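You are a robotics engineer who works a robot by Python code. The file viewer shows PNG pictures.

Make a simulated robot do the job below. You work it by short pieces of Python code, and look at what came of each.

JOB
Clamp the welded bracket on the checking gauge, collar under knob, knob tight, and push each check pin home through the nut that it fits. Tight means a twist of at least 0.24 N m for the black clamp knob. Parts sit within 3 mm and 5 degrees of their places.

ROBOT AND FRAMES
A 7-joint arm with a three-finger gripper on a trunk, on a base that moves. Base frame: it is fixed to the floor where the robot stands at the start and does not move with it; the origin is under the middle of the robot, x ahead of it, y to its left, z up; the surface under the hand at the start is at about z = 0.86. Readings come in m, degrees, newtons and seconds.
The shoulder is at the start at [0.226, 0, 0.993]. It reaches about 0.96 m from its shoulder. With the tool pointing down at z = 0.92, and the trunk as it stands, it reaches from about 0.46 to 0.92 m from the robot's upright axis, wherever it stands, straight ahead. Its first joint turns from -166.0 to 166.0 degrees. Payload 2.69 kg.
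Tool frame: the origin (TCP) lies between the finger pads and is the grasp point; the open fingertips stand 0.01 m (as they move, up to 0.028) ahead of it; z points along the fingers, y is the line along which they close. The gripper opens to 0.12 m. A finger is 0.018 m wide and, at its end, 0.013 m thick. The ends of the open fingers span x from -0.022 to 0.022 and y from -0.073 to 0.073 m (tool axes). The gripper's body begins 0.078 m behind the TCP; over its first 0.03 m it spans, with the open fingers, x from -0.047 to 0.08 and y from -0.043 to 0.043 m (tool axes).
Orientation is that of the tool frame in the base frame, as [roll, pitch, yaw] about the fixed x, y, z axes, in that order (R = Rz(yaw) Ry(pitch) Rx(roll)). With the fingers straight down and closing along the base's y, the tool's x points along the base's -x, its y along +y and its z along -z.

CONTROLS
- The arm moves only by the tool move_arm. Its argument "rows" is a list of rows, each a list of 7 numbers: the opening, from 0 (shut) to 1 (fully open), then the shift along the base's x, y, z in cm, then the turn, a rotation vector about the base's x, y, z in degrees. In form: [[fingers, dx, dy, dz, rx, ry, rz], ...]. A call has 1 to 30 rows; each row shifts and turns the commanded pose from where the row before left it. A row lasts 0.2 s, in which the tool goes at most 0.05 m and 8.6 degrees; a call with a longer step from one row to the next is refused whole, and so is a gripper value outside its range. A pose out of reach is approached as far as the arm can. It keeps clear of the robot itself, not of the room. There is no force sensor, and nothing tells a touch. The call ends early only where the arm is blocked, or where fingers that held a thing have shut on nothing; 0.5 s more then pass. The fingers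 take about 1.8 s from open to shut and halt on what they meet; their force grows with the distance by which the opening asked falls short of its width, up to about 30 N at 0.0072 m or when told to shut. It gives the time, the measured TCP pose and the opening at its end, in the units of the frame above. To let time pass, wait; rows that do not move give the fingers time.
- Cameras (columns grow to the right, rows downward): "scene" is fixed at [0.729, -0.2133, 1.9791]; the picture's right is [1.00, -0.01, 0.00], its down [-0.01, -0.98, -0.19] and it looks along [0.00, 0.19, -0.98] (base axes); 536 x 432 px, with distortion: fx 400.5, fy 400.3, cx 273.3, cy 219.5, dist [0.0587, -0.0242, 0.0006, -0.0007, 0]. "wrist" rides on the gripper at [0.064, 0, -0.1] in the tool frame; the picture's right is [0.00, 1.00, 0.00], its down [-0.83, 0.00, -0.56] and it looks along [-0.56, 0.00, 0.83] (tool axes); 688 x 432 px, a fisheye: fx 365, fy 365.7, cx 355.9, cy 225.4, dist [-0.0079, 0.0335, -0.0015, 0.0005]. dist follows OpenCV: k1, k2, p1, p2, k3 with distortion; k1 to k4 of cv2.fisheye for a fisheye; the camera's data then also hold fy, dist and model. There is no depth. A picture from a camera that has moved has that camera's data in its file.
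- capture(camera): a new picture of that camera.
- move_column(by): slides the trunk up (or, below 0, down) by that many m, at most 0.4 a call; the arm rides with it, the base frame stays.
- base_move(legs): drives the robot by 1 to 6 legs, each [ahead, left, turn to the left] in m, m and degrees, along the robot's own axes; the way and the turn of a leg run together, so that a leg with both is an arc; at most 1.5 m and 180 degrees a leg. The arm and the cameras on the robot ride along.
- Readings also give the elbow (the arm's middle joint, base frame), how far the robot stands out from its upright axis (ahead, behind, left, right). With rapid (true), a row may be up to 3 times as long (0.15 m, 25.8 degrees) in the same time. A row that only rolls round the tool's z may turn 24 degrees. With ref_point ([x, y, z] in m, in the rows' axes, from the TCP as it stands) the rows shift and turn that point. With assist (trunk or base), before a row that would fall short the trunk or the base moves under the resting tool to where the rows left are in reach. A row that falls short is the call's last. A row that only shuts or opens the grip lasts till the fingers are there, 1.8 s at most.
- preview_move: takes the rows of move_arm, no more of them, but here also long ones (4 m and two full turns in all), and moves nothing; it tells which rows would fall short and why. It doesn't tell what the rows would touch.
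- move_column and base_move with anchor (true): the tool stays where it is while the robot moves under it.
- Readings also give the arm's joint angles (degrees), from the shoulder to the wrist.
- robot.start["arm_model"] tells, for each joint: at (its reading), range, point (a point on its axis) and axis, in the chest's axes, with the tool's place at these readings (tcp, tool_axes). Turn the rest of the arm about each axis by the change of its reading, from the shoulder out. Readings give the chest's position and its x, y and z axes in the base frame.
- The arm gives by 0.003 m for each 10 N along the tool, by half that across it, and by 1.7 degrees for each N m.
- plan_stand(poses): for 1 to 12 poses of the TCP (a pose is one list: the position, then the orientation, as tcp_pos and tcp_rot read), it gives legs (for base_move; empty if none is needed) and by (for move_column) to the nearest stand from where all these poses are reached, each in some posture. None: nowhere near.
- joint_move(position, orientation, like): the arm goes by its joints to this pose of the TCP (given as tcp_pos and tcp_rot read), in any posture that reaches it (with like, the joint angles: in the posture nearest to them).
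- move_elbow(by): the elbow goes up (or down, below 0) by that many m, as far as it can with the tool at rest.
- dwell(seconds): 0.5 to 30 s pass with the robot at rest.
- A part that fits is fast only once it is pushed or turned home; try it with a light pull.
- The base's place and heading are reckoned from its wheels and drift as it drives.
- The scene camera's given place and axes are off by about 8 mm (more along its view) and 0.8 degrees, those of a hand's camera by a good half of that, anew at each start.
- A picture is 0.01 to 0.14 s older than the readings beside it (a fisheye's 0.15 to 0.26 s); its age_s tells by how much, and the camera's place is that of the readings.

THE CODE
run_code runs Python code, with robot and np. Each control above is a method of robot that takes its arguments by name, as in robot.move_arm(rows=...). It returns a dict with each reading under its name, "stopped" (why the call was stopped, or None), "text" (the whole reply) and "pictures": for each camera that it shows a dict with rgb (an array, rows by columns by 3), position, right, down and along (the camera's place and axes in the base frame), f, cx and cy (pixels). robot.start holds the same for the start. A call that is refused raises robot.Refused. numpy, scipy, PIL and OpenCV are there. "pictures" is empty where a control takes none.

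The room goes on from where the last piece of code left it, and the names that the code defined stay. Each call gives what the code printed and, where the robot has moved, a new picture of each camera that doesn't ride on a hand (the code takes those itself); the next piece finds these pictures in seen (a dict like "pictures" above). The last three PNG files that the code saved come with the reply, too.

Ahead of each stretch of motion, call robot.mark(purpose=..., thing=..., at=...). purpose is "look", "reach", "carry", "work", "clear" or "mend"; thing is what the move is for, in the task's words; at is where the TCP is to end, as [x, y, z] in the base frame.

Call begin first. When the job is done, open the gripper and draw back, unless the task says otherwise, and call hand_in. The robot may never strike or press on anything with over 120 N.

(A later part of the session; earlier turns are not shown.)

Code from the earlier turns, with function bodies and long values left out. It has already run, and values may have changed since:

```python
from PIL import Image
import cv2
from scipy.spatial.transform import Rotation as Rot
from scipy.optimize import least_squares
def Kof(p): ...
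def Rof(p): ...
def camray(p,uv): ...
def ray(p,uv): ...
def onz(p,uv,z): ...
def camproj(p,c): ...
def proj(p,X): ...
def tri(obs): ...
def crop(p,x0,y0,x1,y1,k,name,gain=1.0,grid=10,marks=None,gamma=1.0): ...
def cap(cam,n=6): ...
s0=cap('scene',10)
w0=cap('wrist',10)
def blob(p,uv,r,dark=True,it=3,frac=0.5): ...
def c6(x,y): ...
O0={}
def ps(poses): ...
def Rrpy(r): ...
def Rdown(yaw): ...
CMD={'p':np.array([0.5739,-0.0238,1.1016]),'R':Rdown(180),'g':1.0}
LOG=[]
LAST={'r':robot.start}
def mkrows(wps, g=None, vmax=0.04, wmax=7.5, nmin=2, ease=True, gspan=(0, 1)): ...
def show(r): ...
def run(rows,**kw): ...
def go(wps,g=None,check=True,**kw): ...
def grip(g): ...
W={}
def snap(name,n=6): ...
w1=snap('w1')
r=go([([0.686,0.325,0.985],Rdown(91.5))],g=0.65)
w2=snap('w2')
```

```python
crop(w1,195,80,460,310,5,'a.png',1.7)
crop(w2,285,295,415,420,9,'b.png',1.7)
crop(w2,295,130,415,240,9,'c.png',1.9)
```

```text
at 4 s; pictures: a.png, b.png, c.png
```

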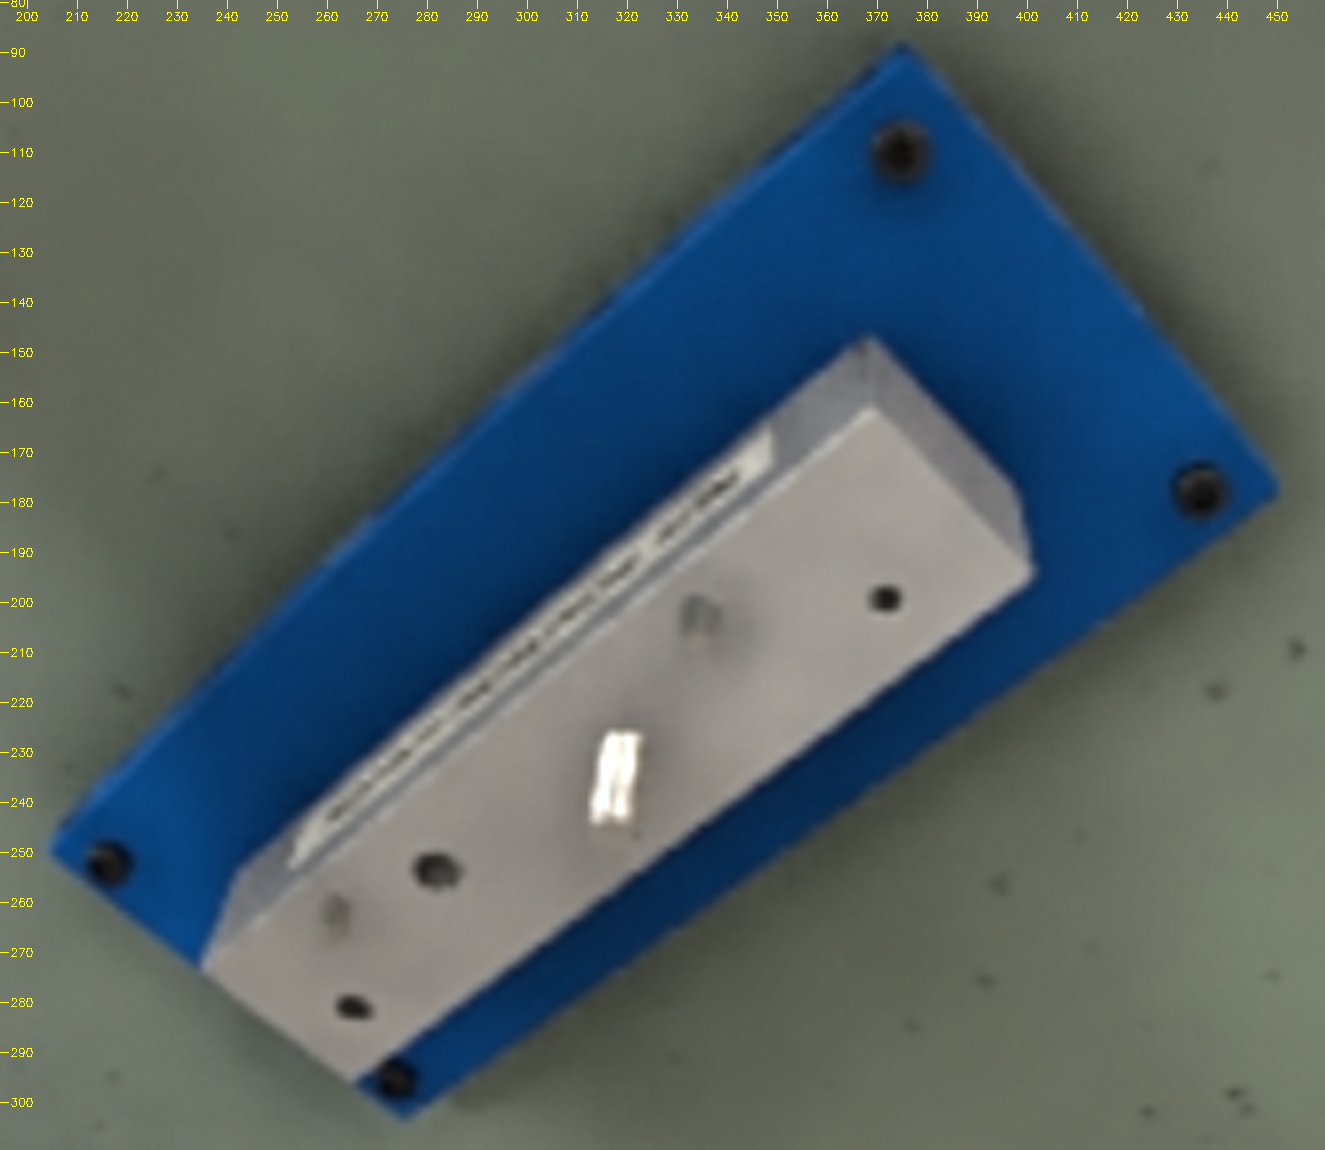

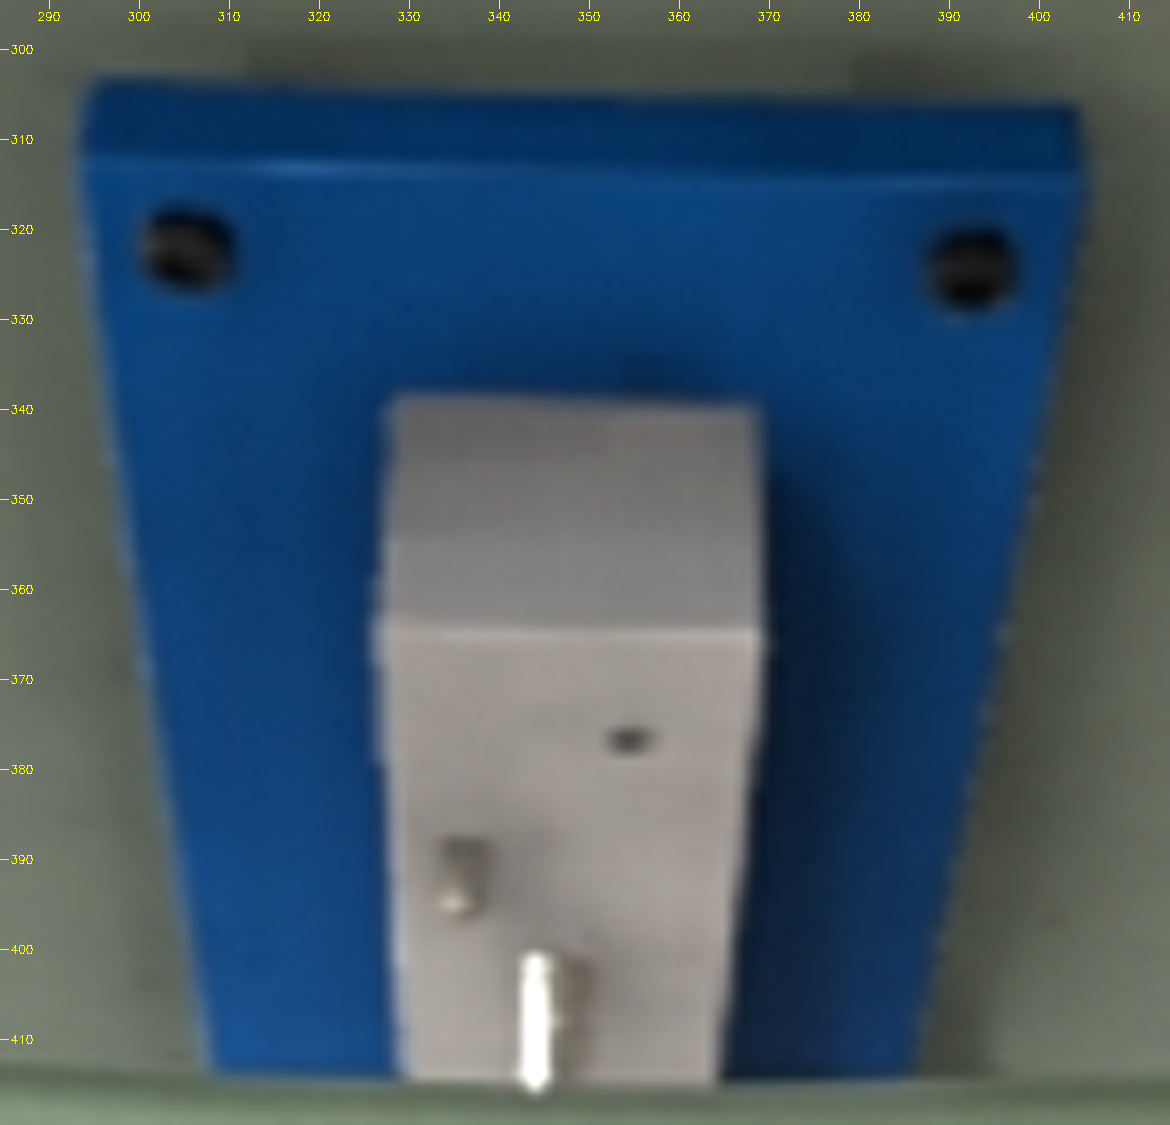

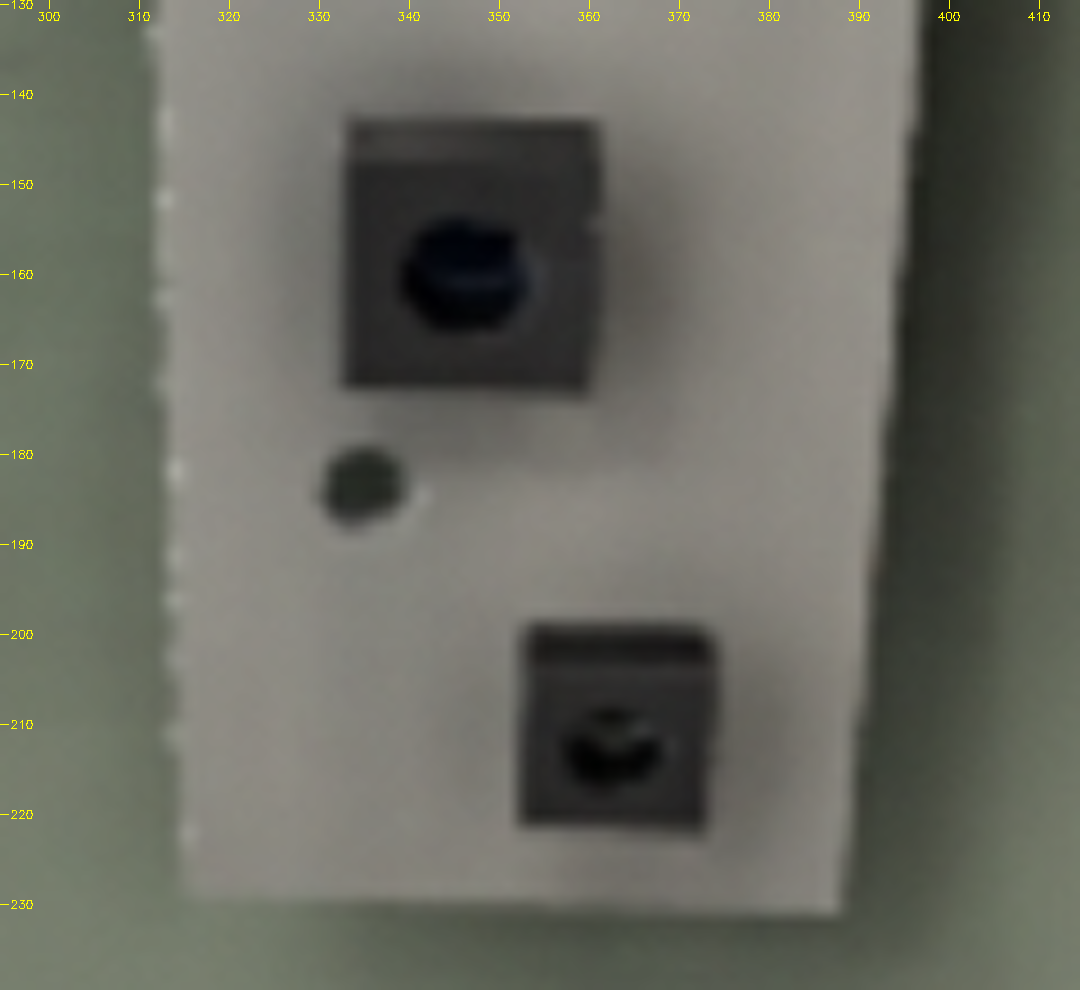

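```python
from scipy.sparse import lil_matrix
HE_t=np.array([0.064,0,-0.1]); _a=np.radians(33.75)
HE_R=np.stack([[0,1,0],[-np.cos(_a),0,-np.sin(_a)],[-np.sin(_a),0,np.cos(_a)]],1)
def fproj(p,c):
    c=np.atleast_2d(c)
    if p['model']=='fisheye':
        r=np.hypot(c[:,0],c[:,1])+1e-12; th=np.arctan2(r,c[:,2]);k=p['dist']
        td=th*(1+k[0]*th**2+k[1]*th**4+k[2]*th**6+k[3]*th**8)
        return np.c_[p['f']*td*c[:,0]/r+p['cx'],p['fy']*td*c[:,1]/r+p['cy']]
    return camproj(p,c)
def proj(p,X): return fproj(p,(np.array(X,float).reshape(-1,3)-p['position'])@Rof(p))
def prior(p):
    if 'prior' not in p:
        if p['model']!='fisheye': p['prior']=(p['position'].copy(),Rof(p))
        else:
            Rc=Rof(p)@HE_R.T; 
            Rs=[Rot.from_matrix(Rc),p['read'][1]]+([] if p.get('loaded') else [p['cmd'][1]])
            Rm=Rot.concatenate(Rs).mean().as_matrix()
            Ps=[p['position']-Rc@HE_t,p['read'][0]]+([] if p.get('loaded') else [p['cmd'][0]])
            p['camtcp']=(Ps[0],Rs[0]); p['prior']=(np.mean(Ps,0),Rm)
    return p['prior']
def setpose(p,t,R): p['position']=t; p['right'],p['down'],p['along']=R[:,0].copy(),R[:,1].copy(),R[:,2].copy()
OBS={}   # (pic,pt)->(uv,sigma)
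PT={}; GRP={}; GZ={}
CAL={'he':np.zeros(6),'sc':np.zeros(6)}; ST={}
W['s0']=s0
def ob(pic,pt,uv,sig=0.4,r=None,grp=None):
    uv=np.array(uv,float)
    if r: uv,d=blob(W[pic],uv,r)
    OBS[(pic,pt)]=(uv,sig)
    if grp: GRP[pt]=grp
def rv(x): return cv2.Rodrigues(np.array(x,float))[0]
def BA(verbose=True,thr=1.2):
    cnt={}
    for a,b in OBS: cnt[b]=cnt.get(b,0)+1
    pts=[b for b in cnt if cnt[b]>=2 or b in GRP]
    pics=sorted({a for a,b in OBS})
    for a in pics: prior(W[a])
    for b in pts:
        if b not in PT:
            o=[(W[a],OBS[(a,bb)][0]) for a,bb in OBS if bb==b]
            PT[b]=onz(o[0][0],o[0][1],GZ[GRP[b]]) if b in GRP and GRP[b] in GZ else tri(o)[0]
    grps=sorted({GRP[b] for b in pts if b in GRP})
    for g in grps:
        if g not in GZ: GZ[g]=np.mean([PT[b][2] for b in pts if GRP.get(b)==g])
    stands=sorted({W[a].get('stand',0) for a in pics}-{0})
    x0=[CAL['he']]+[W[a].get('d',np.zeros(6)) for a in pics]+[PT[b] for b in pts]+[[GZ[g]] for g in grps]+[ST.get(s_,np.zeros(6)) for s_ in stands]
    x0=np.concatenate(x0); ip={a:6+6*i for i,a in enumerate(pics)}; o1=6+6*len(pics); ib={b:o1+3*i for i,b in enumerate(pts)}; o2=o1+3*len(pts); ig={g:o2+i for i,g in enumerate(grps)}
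    o3=o2+len(grps); ist={s_:o3+6*i for i,s_ in enumerate(stands)}
    L={a:[b for aa,b in OBS if aa==a and b in ib] for a in pics}
    IDX={a:np.array([ib[b] for b in L[a]])[:,None]+np.arange(3) for a in pics}
    UV={a:np.array([OBS[(a,b)][0] for b in L[a]]) for a in pics}; SG={a:np.array([OBS[(a,b)][1] for b in L[a]])[:,None] for a in pics}
    gp=[b for b in pts if b in GRP]; gi=np.array([ib[b]+2 for b in gp]); gj=np.array([ig[GRP[b]] for b in gp])
    def pose(x,a):
        p=W[a];t,R=p['prior'];d=x[ip[a]:ip[a]+6];t=t+d[:3];R=rv(d[3:])@R
        if p['model']!='fisheye': return t,R,t,R
        s_=p.get('stand',0)
        if s_:
            e=x[ist[s_]:ist[s_]+6];Q=rv(e[3:]);c=np.array([.7,0,.9]);t=Q@(t-c)+c+e[:3];R=Q@R
        return t+R@(HE_t+x[:3]),R@rv(x[3:6])@HE_R,t,R
    def f(x):
        out=[x[:3]/.003,x[3:6]/np.radians(.5)]
        for a in pics:
            t,R,_,_=pose(x,a);d=x[ip[a]:ip[a]+6]
            out+=[d[:3]/.0006,d[3:]/np.radians(.15)] if W[a]['model']=='fisheye' else [d[:3]/.01,d[3:]/np.radians(.8)]
            out.append(((fproj(W[a],(x[IDX[a]]-t)@R)-UV[a])/SG[a]).ravel())
        out.append((x[gi]-x[gj])/.0001)
        for s_ in stands: out.append(x[ist[s_]:ist[s_]+6]/np.array([.01,.01,.0005,.001,.001,.02]))
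        return np.concatenate(out)
    res=least_squares(f,x0,loss='soft_l1',f_scale=2,x_scale=1e-3,max_nfev=40); x=res.x
    cov=np.linalg.inv(res.jac.T@res.jac); sd=np.sqrt(np.diag(cov))
    CAL['he']=x[:6].copy()
    for s_ in stands: ST[s_]=x[ist[s_]:ist[s_]+6].copy()
    for b in pts: PT[b]=x[ib[b]:ib[b]+3].copy()
    for g in grps: GZ[g]=x[ig[g]]
    bad=[]
    for a in pics:
        t,R,tt,Rt=pose(x,a);W[a]['d']=x[ip[a]:ip[a]+6].copy();setpose(W[a],t,R);W[a]['tool']=(tt,Rt)
        e=np.linalg.norm(fproj(W[a],(x[IDX[a]]-t)@R)-UV[a],axis=1)
        bad+=[(a,b,round(float(ee),1)) for b,ee in zip(L[a],e) if ee>thr]
        if verbose: print(a,len(e),'rms %.2f'%np.sqrt((e**2).mean()),'d mm',np.round(W[a]['d'][:3]*1e3,1),'deg',np.round(np.degrees(W[a]['d'][3:]),2), ('tool-cmd',np.round((tt-W[a]['cmd'][0])*1e3,1),np.round((Rot.from_matrix(Rt)*W[a]['cmd'][1].inv()).as_rotvec(degrees=True),2)) if 'cmd' in W[a] else '')
    print('he mm',np.round(x[:3]*1e3,1),'+-',np.round(sd[:3]*1e3,1),'deg',np.round(np.degrees(x[3:6]),2),'+-',np.round(np.degrees(sd[3:6]),2))
    print({g:(round(float(GZ[g]),4),round(float(sd[ig[g]]),4)) for g in grps},ST); print('bad',bad)
    return bad
for n,(a,b) in O0.items():
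    g={'g':'gtop','b':'bolt','p':'plate0'}[n[0]]
    ob('s0',n,a,.4,grp=g); ob('w0',n,b,.3 if n[0]!='b' else .5)
ob('w1','gS',(371.7,199),.3,6);ob('w1','gL',(282,253.7),.3,8);ob('w1','gM',(265.3,281),.3,6)
ob('w1','b1',(374.6,109.9),.5);ob('w1','b2',(434.8,177.7),.5);ob('w1','b3',(216.4,252.3),.5);ob('w1','b4',(273.8,295.5),.6)
ob('w1','pB',(544,28.3),.3,7)
ob('w2','pA',(336.5,37.7),.3,9);ob('w2','pC',(355.3,85.3),.3,13);ob('w2','pB',(335,183.5),.3,7)
ob('w2','b1',(305.5,322.3),.5);ob('w2','b2',(392.6,324.4),.5);ob('w2','gS',(354.5,376.8),.3,5)
for n,d in {'c1':{'w0':(487.3,190.3),'w1':(368.7,160.8),'w2':(325.9,363.8)},'c2':{'w0':(481.8,223.7),'w1':(401.8,194.3),'w2':(369.8,364.6)},'c3':{'w0':(316.2,191.6),'w1':(234.7,273.2)},'c4':{'w0':(319,226.1),'w1':(265.6,296.4)}}.items():
    for a,uv in d.items(): ob(a,n,uv,.6,grp='gtop')
ob('w1','e1',(499.3,38.5),.8,grp='plate0');ob('w1','e2',(533,91.5),.8,grp='plate0');ob('w2','e1',(314.8,229.3),.6);ob('w2','e2',(388.2,231.1),.6)
ob('s0','collar',(409.9,249.5));ob('w0','collar',(322.2,396.2),.6)
ob('s0','knob',(273.9,377.9));ob('w0','knob',(65.5,221),.6)
ob('s0','green',(286.4,296.3));ob('w0','green',(187.2,271.3),.6)
BA()
def specks(p,thr=2.0):
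    g=p['rgb'].astype(np.float32); gr=g.mean(2)
    d=cv2.GaussianBlur(gr,(0,0),3.0)-cv2.GaussianBlur(gr,(0,0),1.0)
    b=cv2.GaussianBlur(g,(0,0),1.5)
    tab=((b[...,1]>b[...,0]*1.01)&(b[...,1]>b[...,2]*1.03)&(b[...,1]<b[...,0]*1.2)&(b[...,1]>35)).astype(np.uint8)
    tab=cv2.erode(tab,np.ones((13,13),np.uint8))
    mx=(d==cv2.dilate(d,np.ones((7,7))))&(d>thr)&(tab>0)
    out=[]
    for v,u in zip(*np.nonzero(mx)):
        if 6<u<gr.shape[1]-7 and 6<v<gr.shape[0]-7:
            ring=[gr[v+int(round(5*np.sin(t))),u+int(round(5*np.cos(t)))] for t in np.arange(0,6.28,.4)]
            if np.ptp(ring)>12 or min(ring)<gr[v,u]+2: continue
            du=(d[v,u-1]-d[v,u+1])/(2*(d[v,u-1]-2*d[v,u]+d[v,u+1]));dv=(d[v-1,u]-d[v+1,u])/(2*(d[v-1,u]-2*d[v,u]+d[v+1,u]))
            out.append((u+du,v+dv))
    return np.array(out).reshape(-1,2)
for k in W: W[k]['sp']=specks(W[k]); print(k,len(W[k]['sp']))
for b in PT: print(b,PT[b])
```

```text
s0 13 rms 0.14 d mm [-1.3 -3.1 12.2] deg [ 0.29  0.2  -0.07] 
w0 17 rms 0.26 d mm [ 0.3  0.3 -0.2] deg [ 0.06 -0.08 -1.  ] ('tool-cmd', array([-0.2,  0.4, -0.4]), array([ 0.12, -0.05, -0.93]))
w1 14 rms 0.30 d mm [-0.7 -0.2  0.3] deg [-0.07  0.1   0.2 ] ('tool-cmd', array([-1.4,  0.5, -0.2]), array([-0.23,  0.04,  0.13]))
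w2 10 rms 0.24 d mm [ 0.4 -0.  -0.2] deg [ 0.06 -0.02  0.23] ('tool-cmd', array([-1.1, -0.7,  0. ]), array([-0.25,  0.18,  0.41]))
he mm [0.9 1.6 1. ] +- [2.  2.2 3. ] deg [ 0.19  0.15 -1.12] +- [0.17 0.22 0.39]
{'bolt': (0.8647, 0.0038), 'gtop': (0.8934, 0.0037), 'plate0': (0.8741, 0.0037)} {}
bad []
w0 59
w1 48
w2 25
s0 59
gS [0.6981 0.0906 0.8934]
gL [ 0.6891 -0.0045  0.8934]
gM [ 0.7012 -0.0419  0.8934]
b1 [0.6506 0.1341 0.8647]
b2 [0.73   0.1362 0.8647]
b3 [ 0.6556 -0.0779  0.8647]
b4 [ 0.7346 -0.0759  0.8647]
pA [0.6735 0.3726 0.8741]
pB [0.6755 0.2808 0.874 ]
pC [0.6852 0.3453 0.8741]
c1 [0.6711 0.11   0.8934]
c2 [0.7104 0.1116 0.8934]
c3 [ 0.6749 -0.0585  0.8934]
c4 [ 0.7144 -0.0579  0.8934]
e1 [0.6621 0.2444 0.8741]
e2 [0.7135 0.2457 0.8741]
collar [ 1.1102 -0.0811  0.8598]
knob [ 0.7232 -0.4171  0.8699]
green [ 0.7589 -0.2081  0.9172]
at 4 s; pictures: none, as the robot has not moved
```

```python
def addspecks(pics,tol=0.004,z=None):
    z=GZ.get('table') if z is None else z
    for a in pics:
        p=W[a]
        if 'sp' not in p: p['sp']=specks(p)
        for k in [k for k in OBS if k[0]==a and k[1].startswith('sp')]: del OBS[k]
        if not len(p['sp']): continue
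        X=onz(p,p['sp'],z).reshape(-1,3)
        for uv,x in zip(p['sp'],X):
            if not(.5<x[0]<1.15 and -.7<x[1]<.62): continue
            if SPK:
                names=list(SPK); Q=np.array([PT[n] if n in PT else onz(W[SPK[n][0]],SPK[n][1],z) for n in names]) if 'Q' not in locals() or len(Q)!=len(names) else Q
                d=np.linalg.norm(Q[:,:2]-x[:2],axis=1); j=d.argmin(); n=names[j]
                if d[j]<tol and SPK[n][0]!=a and np.linalg.norm(proj(p,Q[j])[0]-uv)<5:
                    ob(a,n,uv,.4,grp='table'); ob(SPK[n][0],n,SPK[n][1],.4); continue
                if d[j]<tol: continue
            SPK['sp%d'%len(SPK)]=(a,uv)
            if 'Q' in locals(): Q=np.vstack([Q,x])
for z in np.arange(.835,.87,.003):
    A=onz(s0,s0['sp'],z);c=[]
    for k in('w0','w1','w2'):
        B=onz(W[k],W[k]['sp'],z); c.append(int((np.linalg.norm(A[:,None]-B[None],axis=2).min(0)<.003).sum()))
    print(round(z,3),c)
```

```text
0.835 [0, 0, 0]
0.838 [0, 0, 0]
0.841 [0, 0, 0]
0.844 [0, 0, 0]
0.847 [5, 1, 0]
0.85 [27, 14, 2]
0.853 [18, 15, 0]
0.856 [1, 1, 0]
0.859 [0, 1, 0]
0.862 [0, 0, 0]
0.865 [0, 0, 0]
0.868 [0, 0, 0]
at 4 s; pictures: none, as the robot has not moved
```

```python
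SPK={}; GZ['table']=.851
addspecks(['w0','w1','w2','s0'],tol=.005)
bad=BA()
for a,b,e in bad:
    if b.startswith('sp'): OBS.pop((a,b),None)
bad=BA()
for b in PT:
    if not b.startswith('sp'): print(b,PT[b])
for k in('w2',):
    A=onz(s0,s0['sp'],GZ['table']);B=onz(W[k],W[k]['sp'],GZ['table'])
    D=np.linalg.norm(A[:,None]-B[None],axis=2)
    for j in range(len(B)):
        if D[:,j].min()<.02: print(W[k]['sp'][j],B[j],(A[D[:,j].argmin()]-B[j])*1e3)
```

```text
s0 42 rms 0.17 d mm [-6.4 -1.9 11. ] deg [ 0.28 -0.17  0.07] 
w0 64 rms 0.20 d mm [ 0.2  0.3 -0.3] deg [-0.03 -0.19 -1.02] ('tool-cmd', array([-0.3,  0.5, -0.6]), array([ 0.02, -0.17, -0.95]))
w1 56 rms 0.21 d mm [-0.6 -0.3  0.7] deg [0.02 0.18 0.23] ('tool-cmd', array([-1.2,  0.4,  0.2]), array([-0.13,  0.12,  0.16]))
w2 26 rms 0.17 d mm [ 0.4  0.  -0.3] deg [ 0.04 -0.1   0.21] ('tool-cmd', array([-1.1, -0.7, -0.2]), array([-0.27,  0.11,  0.38]))
he mm [-0.1  1.8  0.9] +- [1.7 1.9 3. ] deg [ 0.12  0.01 -1.25] +- [0.1  0.11 0.37]
{'bolt': (0.8663, 0.0035), 'gtop': (0.895, 0.0034), 'plate0': (0.8757, 0.0034), 'table': (0.8526, 0.0035)} {}
bad []
s0 42 rms 0.17 d mm [-6.4 -1.9 11. ] deg [ 0.28 -0.17  0.07] 
w0 64 rms 0.20 d mm [ 0.2  0.3 -0.3] deg [-0.03 -0.19 -1.02] ('tool-cmd', array([-0.3,  0.5, -0.6]), array([ 0.02, -0.17, -0.95]))
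w1 56 rms 0.21 d mm [-0.6 -0.3  0.7] deg [0.02 0.18 0.23] ('tool-cmd', array([-1.2,  0.4,  0.2]), array([-0.13,  0.12,  0.16]))
w2 26 rms 0.17 d mm [ 0.4  0.  -0.3] deg [ 0.04 -0.1   0.21] ('tool-cmd', array([-1.1, -0.7, -0.2]), array([-0.27,  0.11,  0.38]))
he mm [-0.1  1.8  0.9] +- [1.7 1.9 3. ] deg [ 0.12  0.01 -1.25] +- [0.1  0.11 0.37]
{'bolt': (0.8663, 0.0035), 'gtop': (0.895, 0.0034), 'plate0': (0.8757, 0.0034), 'table': (0.8526, 0.0035)} {}
bad []
gS [0.6992 0.0908 0.895 ]
gL [ 0.6905 -0.0039  0.895 ]
gM [ 0.7027 -0.0411  0.895 ]
b1 [0.6519 0.134  0.8663]
b2 [0.731  0.1362 0.8663]
b3 [ 0.6573 -0.0771  0.8663]
b4 [ 0.7363 -0.0751  0.8663]
pA [0.6742 0.3714 0.8758]
pB [0.6764 0.2802 0.8757]
pC [0.6859 0.3443 0.8757]
c1 [0.6723 0.11   0.895 ]
c2 [0.7114 0.1117 0.895 ]
c3 [ 0.6765 -0.0578  0.895 ]
c4 [ 0.7159 -0.0571  0.895 ]
e1 [0.6631 0.244  0.8757]
e2 [0.7142 0.2453 0.8757]
collar [ 1.1113 -0.0796  0.8629]
knob [ 0.7257 -0.4157  0.8714]
green [ 0.7606 -0.207   0.9187]
[438.8414 318.1171] [0.7782 0.1301 0.8526] [-0.0175  0.0166 -0.    ]
[433.0308 329.7935] [0.776  0.1124 0.8526] [ 2.1886 17.7224 -0.    ]
[590.2347 366.2083] [1.0262 0.0192 0.8526] [-0.5687  0.0862 -0.    ]
at 4 s; pictures: none, as the robot has not moved
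```

```python
crop(w2,175,150,275,295,8,'a.png',2.2)
crop(w2,430,120,540,325,6,'b.png',2.2)
s2=cap('scene',4)
d=np.concatenate([s0['rgb'][80:320,0:180],s2['rgb'][80:320,0:180],128+2*(s2['rgb']-s0['rgb'])[80:320,0:180]],1)
Image.fromarray(cv2.resize(np.clip(d,0,255).astype(np.uint8),None,fx=3,fy=3)).save('c.png')
```

```text
at 4 s; pictures: a.png, b.png, c.png
```

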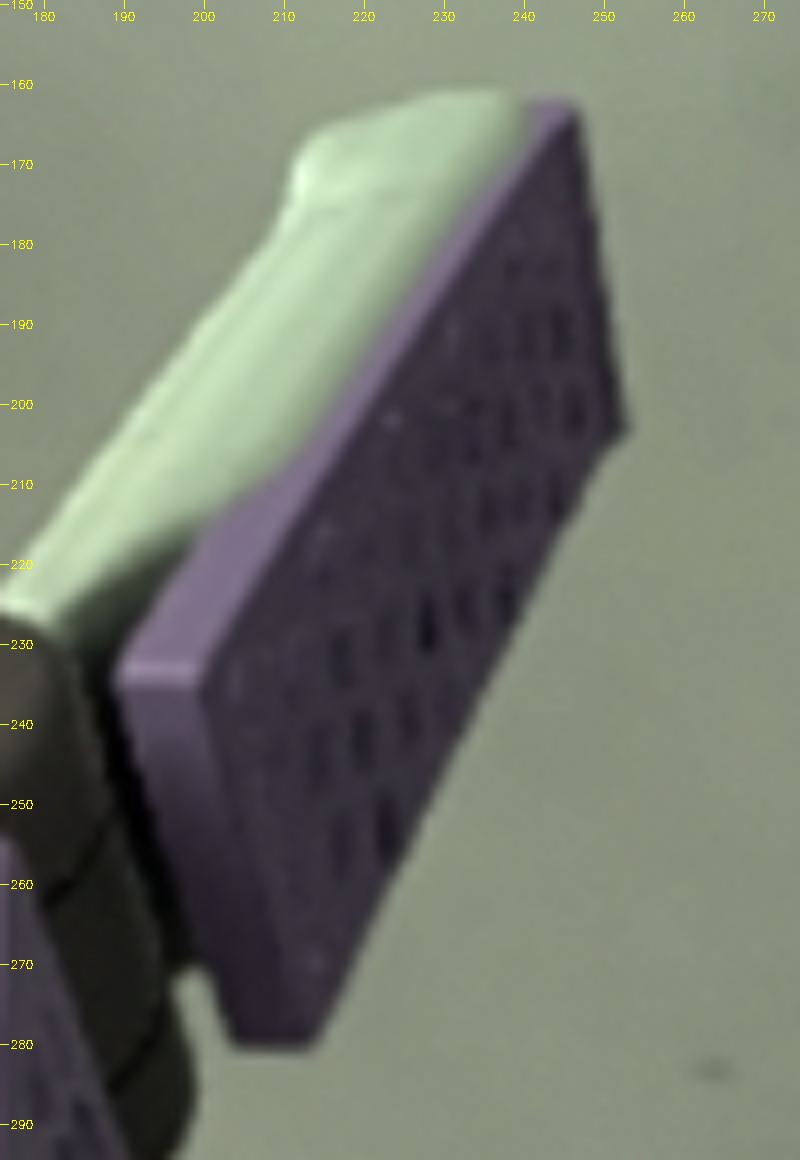

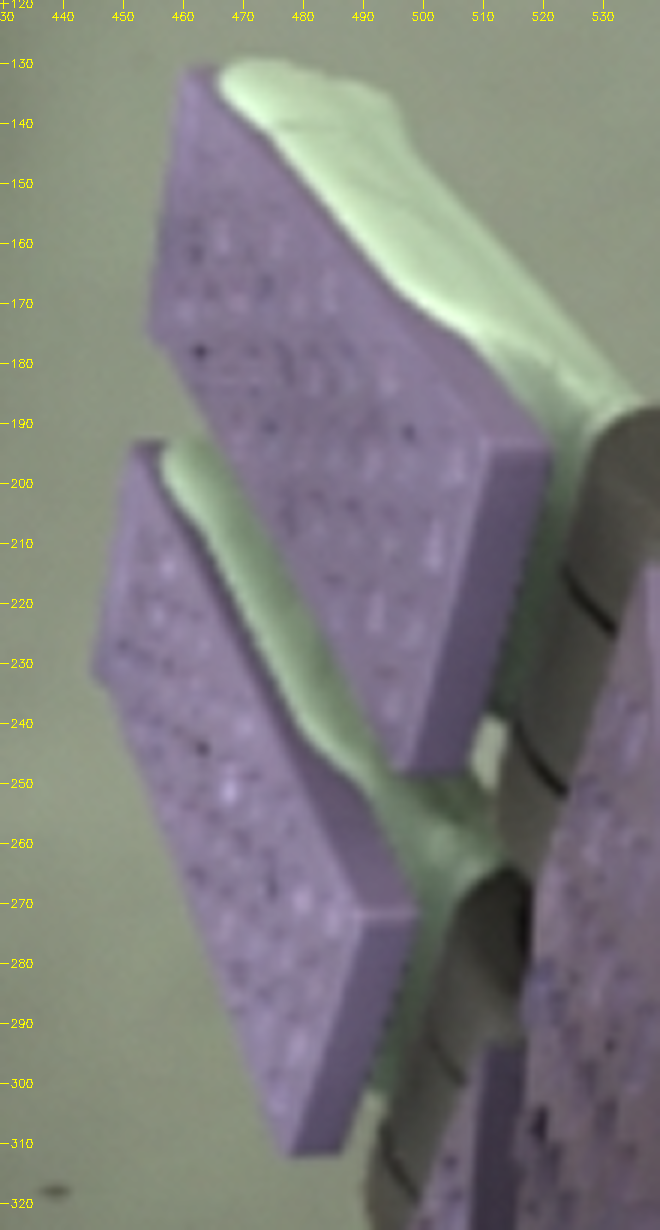

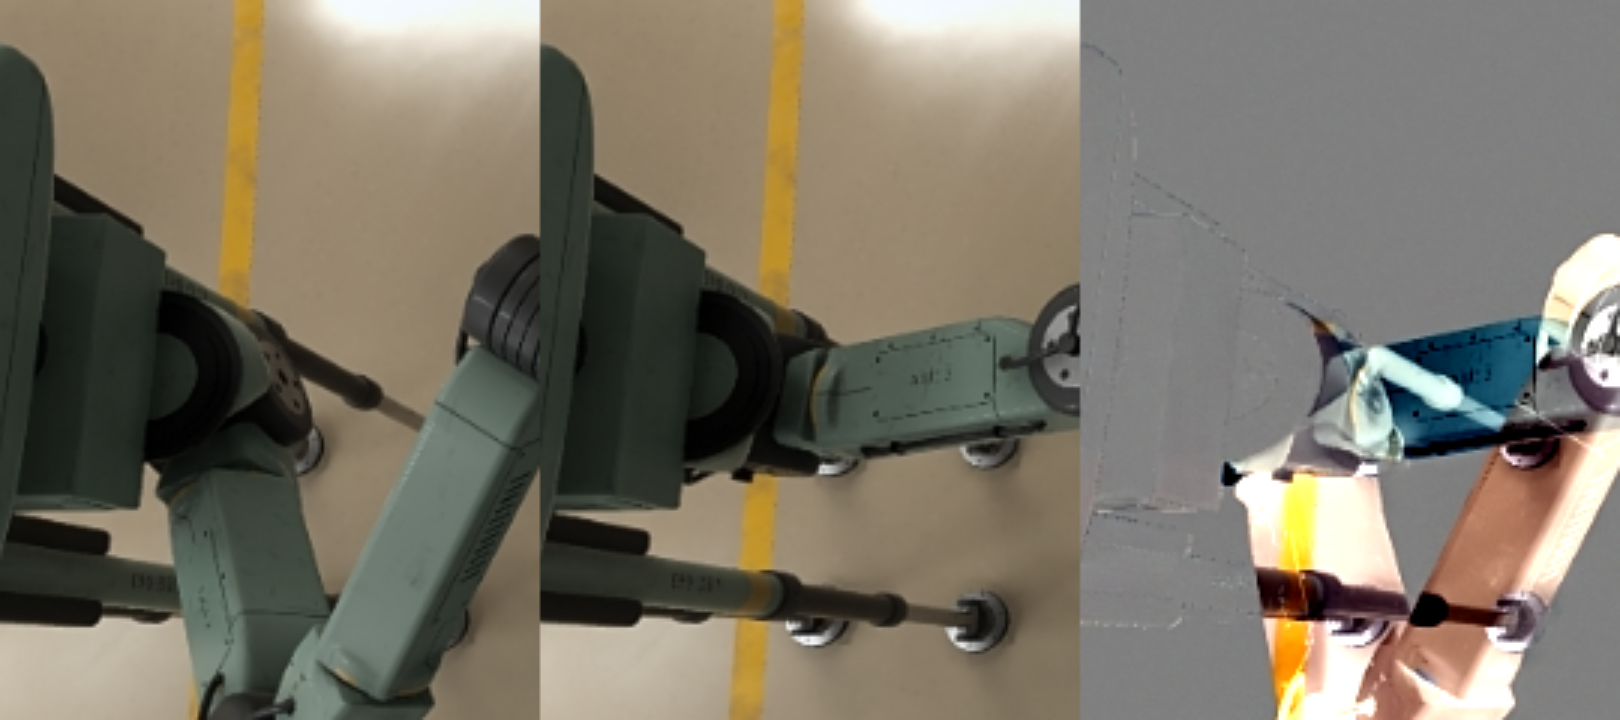

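```python
FP={0.0781:[(246.8,162.3),(253.2,203.6),(199.3,233.8),(213.8,281),(460.2,130.6),(453.5,175.3),(510.5,193.3),(495.8,249.2),(451.7,193),(444.5,231.3),(489.5,272),(477,312.5)],
0.1199:[(183.3,180.8),(192.8,221.8),(116.3,263.8),(137.3,308.3),(527.8,150.3),(517.8,193.8),(603.3,227.3),(580.3,279.3),(512.3,213.3),(501.8,250.3),(568.8,301.8),(549.3,341.3)]}
def padpts(w,zt,Lp,hw=.009,off=.013,dw=0):
    o=[]
    for xc,sy in((0,-1),(off,1),(-off,1)):
        for z in(zt,zt-Lp):
            for sx in(1,-1): o.append((xc+sx*hw,sy*(w/2+dw),z))
    return np.array(o)
def ffit(fixdw=True):
    ws=list(FP)
    def f(x):
        t=HE_t+x[:3];R=rv(x[3:6])@HE_R;out=[x[:3]/.004,x[3:6]/.02,[x[9]/(1e-5 if fixdw else 1e-2)],[(x[10+ws.index(.1199)]-.010)/.0005]]
        for i,w_ in enumerate(ws): 
            e=((fproj(w0,(padpts(w_,x[10+i],x[6],x[7],x[8],x[9])-t)@R)-np.array(FP[w_],float))/.5).ravel(); out.append(np.nan_to_num(e))
        return np.concatenate(out)
    r=least_squares(f,np.r_[np.zeros(6),.04,.009,.013,0,[.02]*len(ws)],x_scale=1e-3);x=r.x;sd=np.sqrt(np.diag(np.linalg.inv(r.jac.T@r.jac)))
    print('t',x[:3]*1e3,sd[:3]*1e3,'rot',np.degrees(x[3:6]),np.degrees(sd[3:6]),'\nL,hw,off,dw',x[6:10]*1e3,'zt',dict(zip(ws,np.round(x[10:]*1e3,1))),'rms',np.sqrt(np.mean(r.fun[8:]**2))*.5)
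    return x
xf=ffit(False);xf=ffit(True)
```

```text
t [-2.8207  0.5293 -2.1692] [0.2785 0.2635 0.7133] rot [-0.2512  1.2632 -0.6515] [0.0898 0.1091 0.0763] 
L,hw,off,dw [48.8545  8.6484 12.8041  1.4787] zt {0.0781: np.float64(24.6), 0.1199: np.float64(10.0)} rms 1.033998931563687
t [-4.3256  0.3314  1.0301] [0.1686 0.2526 0.5368] rot [-0.3025  1.1067 -0.7061] [0.0889 0.1071 0.0755] 
L,hw,off,dw [47.3627  8.4163 12.4644  0.0035] zt {0.0781: np.float64(23.7), 0.1199: np.float64(10.0)} rms 1.15258882364571
at 4 s; pictures: none, as the robot has not moved
```

```python
def padpts(w,zt,Lp,hw=.009,off=.013,dw=0,tilt=0):
    o=[]
    for xc,sy in((0,-1),(off,1),(-off,1)):
        for z,k in((zt,0),(zt-Lp,1)):
            for sx in(1,-1): o.append((xc+sx*hw,sy*(w/2+dw+k*tilt),z))
    return np.array(o)
def ffit(sdw=1e-2,shw=1e-4,verbose=True):
    ws=list(FP);n=len(ws)
    def f(x):
        t=HE_t+x[:3];R=rv(x[3:6])@HE_R;out=[x[:3]/.004,x[3:6]/.02,[x[9]/sdw,(x[7]-.009)/shw],[(x[10+ws.index(.1199)]-.010)/.0005]]
        for i,w_ in enumerate(ws): 
            e=((fproj(w0,(padpts(w_,x[10+i],x[6],x[7],x[8],x[9],x[10+n+i])-t)@R)-np.array(FP[w_],float))/.5).ravel(); out.append(np.nan_to_num(e))
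        return np.concatenate(out)
    r=least_squares(f,np.r_[np.zeros(6),.04,.009,.013,0,[.02]*n,[0]*n],x_scale=1e-3);x=r.x;sd=np.sqrt(np.diag(np.linalg.inv(r.jac.T@r.jac)))
    print('t',x[:3]*1e3,sd[:3]*1e3,'rot',np.degrees(x[3:6]),np.degrees(sd[3:6]),'\nL,hw,off,dw',x[6:10]*1e3,'ws',ws,'zt,tilt',np.round(x[10:]*1e3,1),'rms',np.sqrt(np.mean(r.fun[9:]**2))*.5)
    if verbose: print(np.round(r.fun[9:]*.5,1).reshape(n,-1))
    return x
xf=ffit();xf=ffit(1e-5,1e-2)
crop(w1,95,170,205,320,7,'a.png',2.2,marks=FP[.1199])
crop(w1,490,140,625,350,5,'b.png',2.2,marks=FP[.1199])
```

```text
t [-0.4052  1.7857  2.3117] [0.474  0.2985 0.8192] rot [ 0.1749 -0.5586 -0.312 ] [0.1015 0.2071 0.0858] 
L,hw,off,dw [45.7324  8.7532 12.8811 -0.0134] ws [0.0781, 0.1199] zt,tilt [23.9 10.   1.8  1.9] rms 0.5875188485328784
[[ 0.4  0.3  0.1 -0.9  0.4 -0.   0.   0.1  0.2  0.7  0.8 -0.6  0.1  1.   0.4  0.  -0.2  0.6  0.9 -0.8  0.1 -0.4 -0.3 -0.2]
 [-0.2  0.4  0.9  0.2 -1.5 -0.5  0.   1.   0.  -0.8 -0.5  0.5  0.2 -1.4 -0.6  0.7 -0.   0.3  0.   0.5  0.2 -0.1 -1.3 -0.5]]
t [-0.7252  1.7213  2.1544] [0.4292 0.2976 0.5584] rot [ 0.1539 -0.405  -0.3302] [0.1011 0.2082 0.0856] 
L,hw,off,dw [45.8744  8.6939 12.8492 -0.0004] ws [0.0781, 0.1199] zt,tilt [23.9 10.   1.7  1.8] rms 0.5818717538023668
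[[ 0.4  0.4  0.  -1.   0.5  0.  -0.   0.   0.1  0.9  0.9 -0.7  0.   1.   0.4 -0.1 -0.2  0.7  0.9 -0.9  0.1 -0.3 -0.2 -0.2]
 [-0.2  0.4  0.7  0.  -1.5 -0.4 -0.1  1.  -0.1 -0.6 -0.4  0.3  0.1 -1.3 -0.6  0.5  0.   0.3  0.2  0.4  0.1  0.  -1.2 -0.4]]
at 4 s; pictures: a.png, b.png
```

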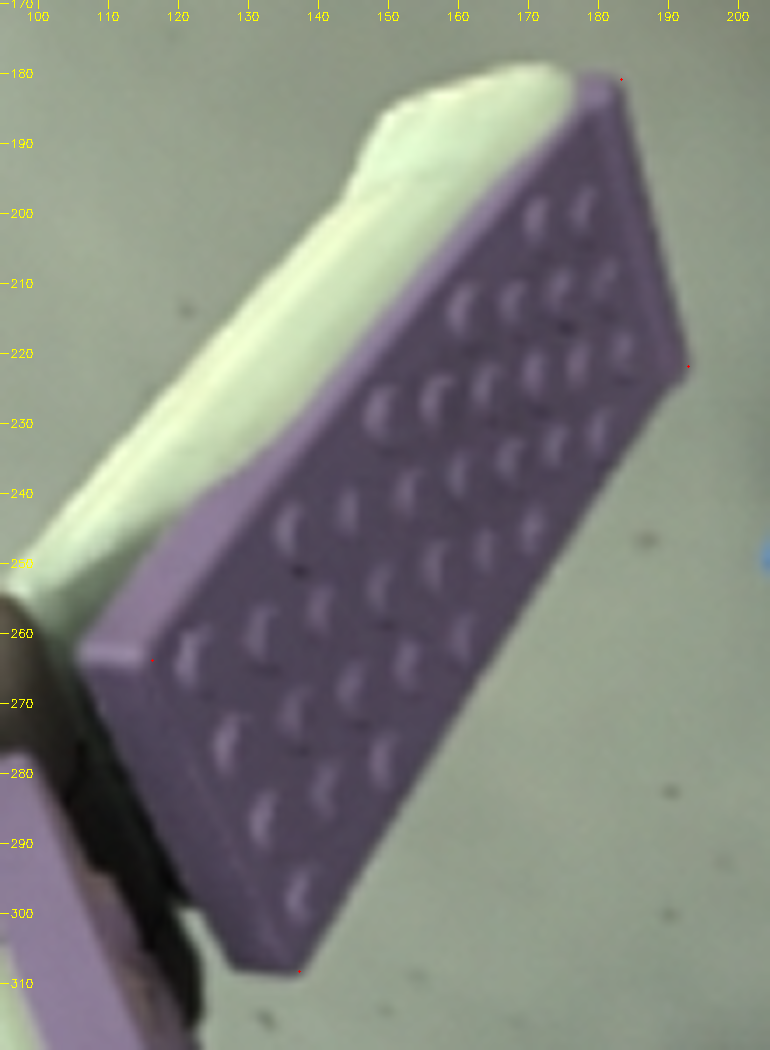

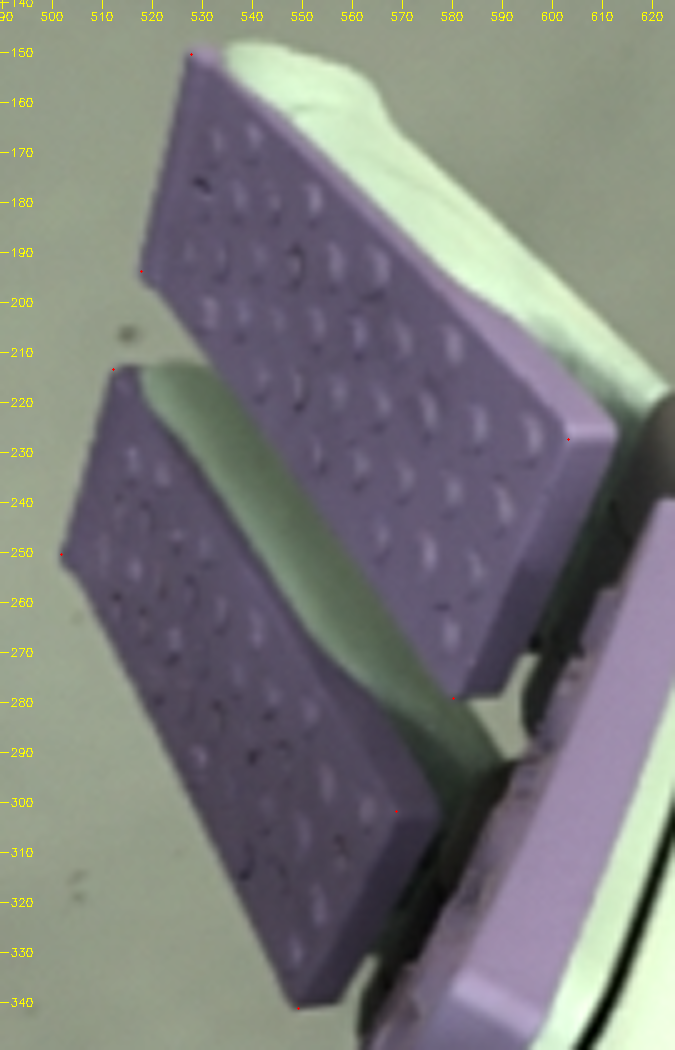

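```python
import inspect
HEP={'m':np.r_[-.0005,.0018,.0018,np.radians([.17,-.3,-.32])],'s':np.r_[.0007,.0004,.001,np.radians([.15,.3,.12])]}
PSIG=np.r_[.0007,.0007,.0006,np.radians([.2,.2,1.0])]
def BA(verbose=True,thr=1.2):
    cnt={}
    for a,b in OBS: cnt[b]=cnt.get(b,0)+1
    pts=[b for b in cnt if cnt[b]>=2 or b in GRP]
    pics=sorted({a for a,b in OBS})
    for a in pics: prior(W[a])
    for b in pts:
        if b not in PT:
            o=[(W[a],OBS[(a,bb)][0]) for a,bb in OBS if bb==b]
            PT[b]=onz(o[0][0],o[0][1],GZ[GRP[b]]) if b in GRP and GRP[b] in GZ else tri(o)[0]
    grps=sorted({GRP[b] for b in pts if b in GRP})
    for g in grps:
        if g not in GZ: GZ[g]=np.mean([PT[b][2] for b in pts if GRP.get(b)==g])
    stands=sorted({W[a].get('stand',0) for a in pics}-{0})
    x0=[CAL['he']]+[W[a].get('d',np.zeros(6)) for a in pics]+[PT[b] for b in pts]+[[GZ[g]] for g in grps]+[ST.get(s_,np.zeros(6)) for s_ in stands]
    x0=np.concatenate(x0); ip={a:6+6*i for i,a in enumerate(pics)}; o1=6+6*len(pics); ib={b:o1+3*i for i,b in enumerate(pts)}; o2=o1+3*len(pts); ig={g:o2+i for i,g in enumerate(grps)}
    o3=o2+len(grps); ist={s_:o3+6*i for i,s_ in enumerate(stands)}
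    L={a:[b for aa,b in OBS if aa==a and b in ib] for a in pics}
    IDX={a:np.array([ib[b] for b in L[a]])[:,None]+np.arange(3) for a in pics}
    UV={a:np.array([OBS[(a,b)][0] for b in L[a]]) for a in pics}; SG={a:np.array([OBS[(a,b)][1] for b in L[a]])[:,None] for a in pics}
    gp=[b for b in pts if b in GRP]; gi=np.array([ib[b]+2 for b in gp]); gj=np.array([ig[GRP[b]] for b in gp])
    def pose(x,a):
        p=W[a];t,R=p['prior'];d=x[ip[a]:ip[a]+6];t=t+d[:3];R=rv(d[3:])@R
        if p['model']!='fisheye': return t,R,t,R
        s_=p.get('stand',0)
        if s_:
            e=x[ist[s_]:ist[s_]+6];Q=rv(e[3:]);c=np.array([.7,0,.9]);t=Q@(t-c)+c+e[:3];R=Q@R
        return t+R@(HE_t+x[:3]),R@rv(x[3:6])@HE_R,t,R
    def fa(x,a):
        t,R,_,_=pose(x,a);d=x[ip[a]:ip[a]+6]
        return np.r_[d/PSIG if W[a]['model']=='fisheye' else np.r_[d[:3]/.01,d[3:]/np.radians(.8)],((fproj(W[a],(x[IDX[a]]-t)@R)-UV[a])/SG[a]).ravel()]
    def f0(x):
        out=[(x[:6]-HEP['m'])/HEP['s'],(x[gi]-x[gj])/.0001]
        for s_ in stands: out.append(x[ist[s_]:ist[s_]+6]/np.array([.01,.01,.0005,.001,.001,.02]))
        return np.concatenate(out)
    blocks=[(f0,list(range(6))+list(gi)+list(range(o2,len(x0))))]
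    for a in pics:
        s_=W[a].get('stand',0)
        blocks.append(((lambda x,a=a:fa(x,a)),list(range(6))+list(range(ip[a],ip[a]+6))+list(IDX[a].ravel())+(list(range(ist[s_],ist[s_]+6)) if s_ else [])))
    def f(x): return np.concatenate([g(x) for g,_ in blocks])
    def jac(x):
        Js=[]
        for g,idx in blocks:
            r0=g(x);J=np.zeros((len(r0),len(x)));y=x.copy()
            for j in idx: y[j]+=1e-7;J[:,j]=(g(y)-r0)/1e-7;y[j]=x[j]
            Js.append(J)
        return np.vstack(Js)
    x=x0.copy()
    for it in range(10):
        r_=f(x);J=jac(x);wt=1/np.sqrt(1+(r_/2)**2);H=J.T@(J*wt[:,None]);dx=-np.linalg.solve(H+np.eye(len(x))*1e-2,J.T@(wt*r_));x+=dx
        if np.abs(dx).max()<1e-5: break
    sd=np.sqrt(np.diag(np.linalg.inv(H)))
    CAL['he']=x[:6].copy()
    for s_ in stands: ST[s_]=x[ist[s_]:ist[s_]+6].copy()
    for b in pts: PT[b]=x[ib[b]:ib[b]+3].copy()
    for g in grps: GZ[g]=x[ig[g]]
    bad=[]
    for a in pics:
        t,R,tt,Rt=pose(x,a);W[a]['d']=x[ip[a]:ip[a]+6].copy();setpose(W[a],t,R);W[a]['tool']=(tt,Rt)
        e=np.linalg.norm(fproj(W[a],(x[IDX[a]]-t)@R)-UV[a],axis=1)
        bad+=[(a,b,round(float(ee),1)) for b,ee in zip(L[a],e) if ee>thr]
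        if verbose is True or (verbose and a in verbose): print(a,len(e),'rms %.2f'%np.sqrt((e**2).mean()),'d mm',np.round(W[a]['d'][:3]*1e3,1),'deg',np.round(np.degrees(W[a]['d'][3:]),2), *(('tool-cmd',np.round((tt-W[a]['cmd'][0])*1e3,1),np.round((Rot.from_matrix(Rt)*W[a]['cmd'][1].inv()).as_rotvec(degrees=True),2)) if 'cmd' in W[a] else ('',)))
    if verbose:
        print('he mm',np.round(x[:3]*1e3,1),'+-',np.round(sd[:3]*1e3,1),'deg',np.round(np.degrees(x[3:6]),2),'+-',np.round(np.degrees(sd[3:6]),2))
        print({g:(round(float(GZ[g]),4),round(float(sd[ig[g]]),4)) for g in grps},ST); print('bad',bad)
    return bad
def BA2(verbose=True):
    for a,b,e in BA(False,.9):
        if b.startswith('sp'): OBS.pop((a,b),None)
    return BA(verbose)
def pts(pre=None):
    for b in PT:
        if not b.startswith('sp') and (pre is None or b.startswith(pre)): print(b,PT[b])
BA2();pts()
z=GZ['plate0']
print(onz(w2,[(310,5),(405,5),(311.5,120),(398,120),(314.8,229.3),(388.2,231.1)],z))
print('flange',onz(w0,[(673.5,216.5),(685,185)],z), tri([(w0,(682.5,224.5)),(s0,c6(308,98))]))
print(w2['tool'][0],Rot.from_matrix(w2['tool'][1]).as_euler('xyz',degrees=True))
d=PT['pA']-PT['pB'];print(np.degrees(np.arctan2(d[1],d[0])))
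```

```text
s0 42 rms 0.18 d mm [-6.1 -1.5 10.8] deg [ 0.23 -0.22  0.3 ] 
w0 64 rms 0.20 d mm [ 0.1  0.3 -0.3] deg [-0.04 -0.16  0.09] tool-cmd [-0.4  0.5 -0.6] [ 0.01 -0.14  0.16]
w1 56 rms 0.21 d mm [-0.5 -0.2  0.7] deg [0.07 0.18 1.36] tool-cmd [-1.1  0.5  0.1] [-0.09  0.13  1.29]
w2 26 rms 0.17 d mm [ 0.4 -0.1 -0.4] deg [ 0.09 -0.13  1.36] tool-cmd [-1.1 -0.8 -0.2] [-0.22  0.07  1.54]
he mm [-0.5  1.9  1.9] +- [0.7 0.4 1. ] deg [ 0.14 -0.04 -0.36] +- [0.1  0.12 0.12]
{'bolt': (0.8654, 0.0014), 'gtop': (0.8941, 0.0014), 'plate0': (0.8748, 0.0014), 'table': (0.8517, 0.0014)} {}
bad []
gS [0.6994 0.0902 0.8941]
gL [ 0.691  -0.0046  0.8941]
gM [ 0.7033 -0.0417  0.8941]
b1 [0.6519 0.1332 0.8654]
b2 [0.7309 0.1358 0.8654]
b3 [ 0.6582 -0.078   0.8654]
b4 [ 0.7371 -0.0756  0.8654]
pA [0.6731 0.3706 0.8748]
pB [0.6757 0.2795 0.8748]
pC [0.685  0.3436 0.8748]
c1 [0.6723 0.1093 0.8941]
c2 [0.7114 0.1111 0.8941]
c3 [ 0.6772 -0.0585  0.8941]
c4 [ 0.7166 -0.0576  0.8941]
e1 [0.6626 0.2432 0.8748]
e2 [0.7137 0.2448 0.8748]
collar [ 1.1125 -0.0786  0.8621]
knob [ 0.7279 -0.4164  0.8705]
green [ 0.7619 -0.2074  0.9179]
[[0.6579 0.3889 0.8748]
 [0.7089 0.392  0.8748]
 [0.6603 0.3214 0.8748]
 [0.7114 0.3245 0.8748]
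 [0.6627 0.243  0.8748]
 [0.7137 0.2447 0.8748]]
flange [[0.7083 0.4222 0.8748]
 [0.6586 0.4169 0.8748]] (array([0.7078, 0.4222, 0.8955]), [array([ 0.1, -0.1]), array([0., 0.])])
[0.6849 0.3242 0.9848] [-179.9224    0.2183   93.0352]
91.63999728621773
at 4 s; pictures: none, as the robot has not moved
```

```python
robot.mark(purpose='reach',thing='welded bracket',at=[0.6865,0.334,0.891])
r=go([([0.6865,0.334,0.93],Rdown(90.3)),([0.6865,0.334,0.891],None)],g=0.55,vmax=.025)
w3=snap('w3'); crop(w3,0,0,688,432,2,'a.png',1.5,grid=20)
```

```text
t 5.4 stop None tcp [0.6865, 0.3321, 0.8902] [-179.8, 0.1, 90.2] w 0.0652 | err mm [ 0.  -1.9 -0.8] deg [-0.1  0.2 -0.1] q [7.3, 109.0, -91.5, 83.3, -70.7, 90.8, -14.3]
at 5 s; pictures: scene, a.png
```

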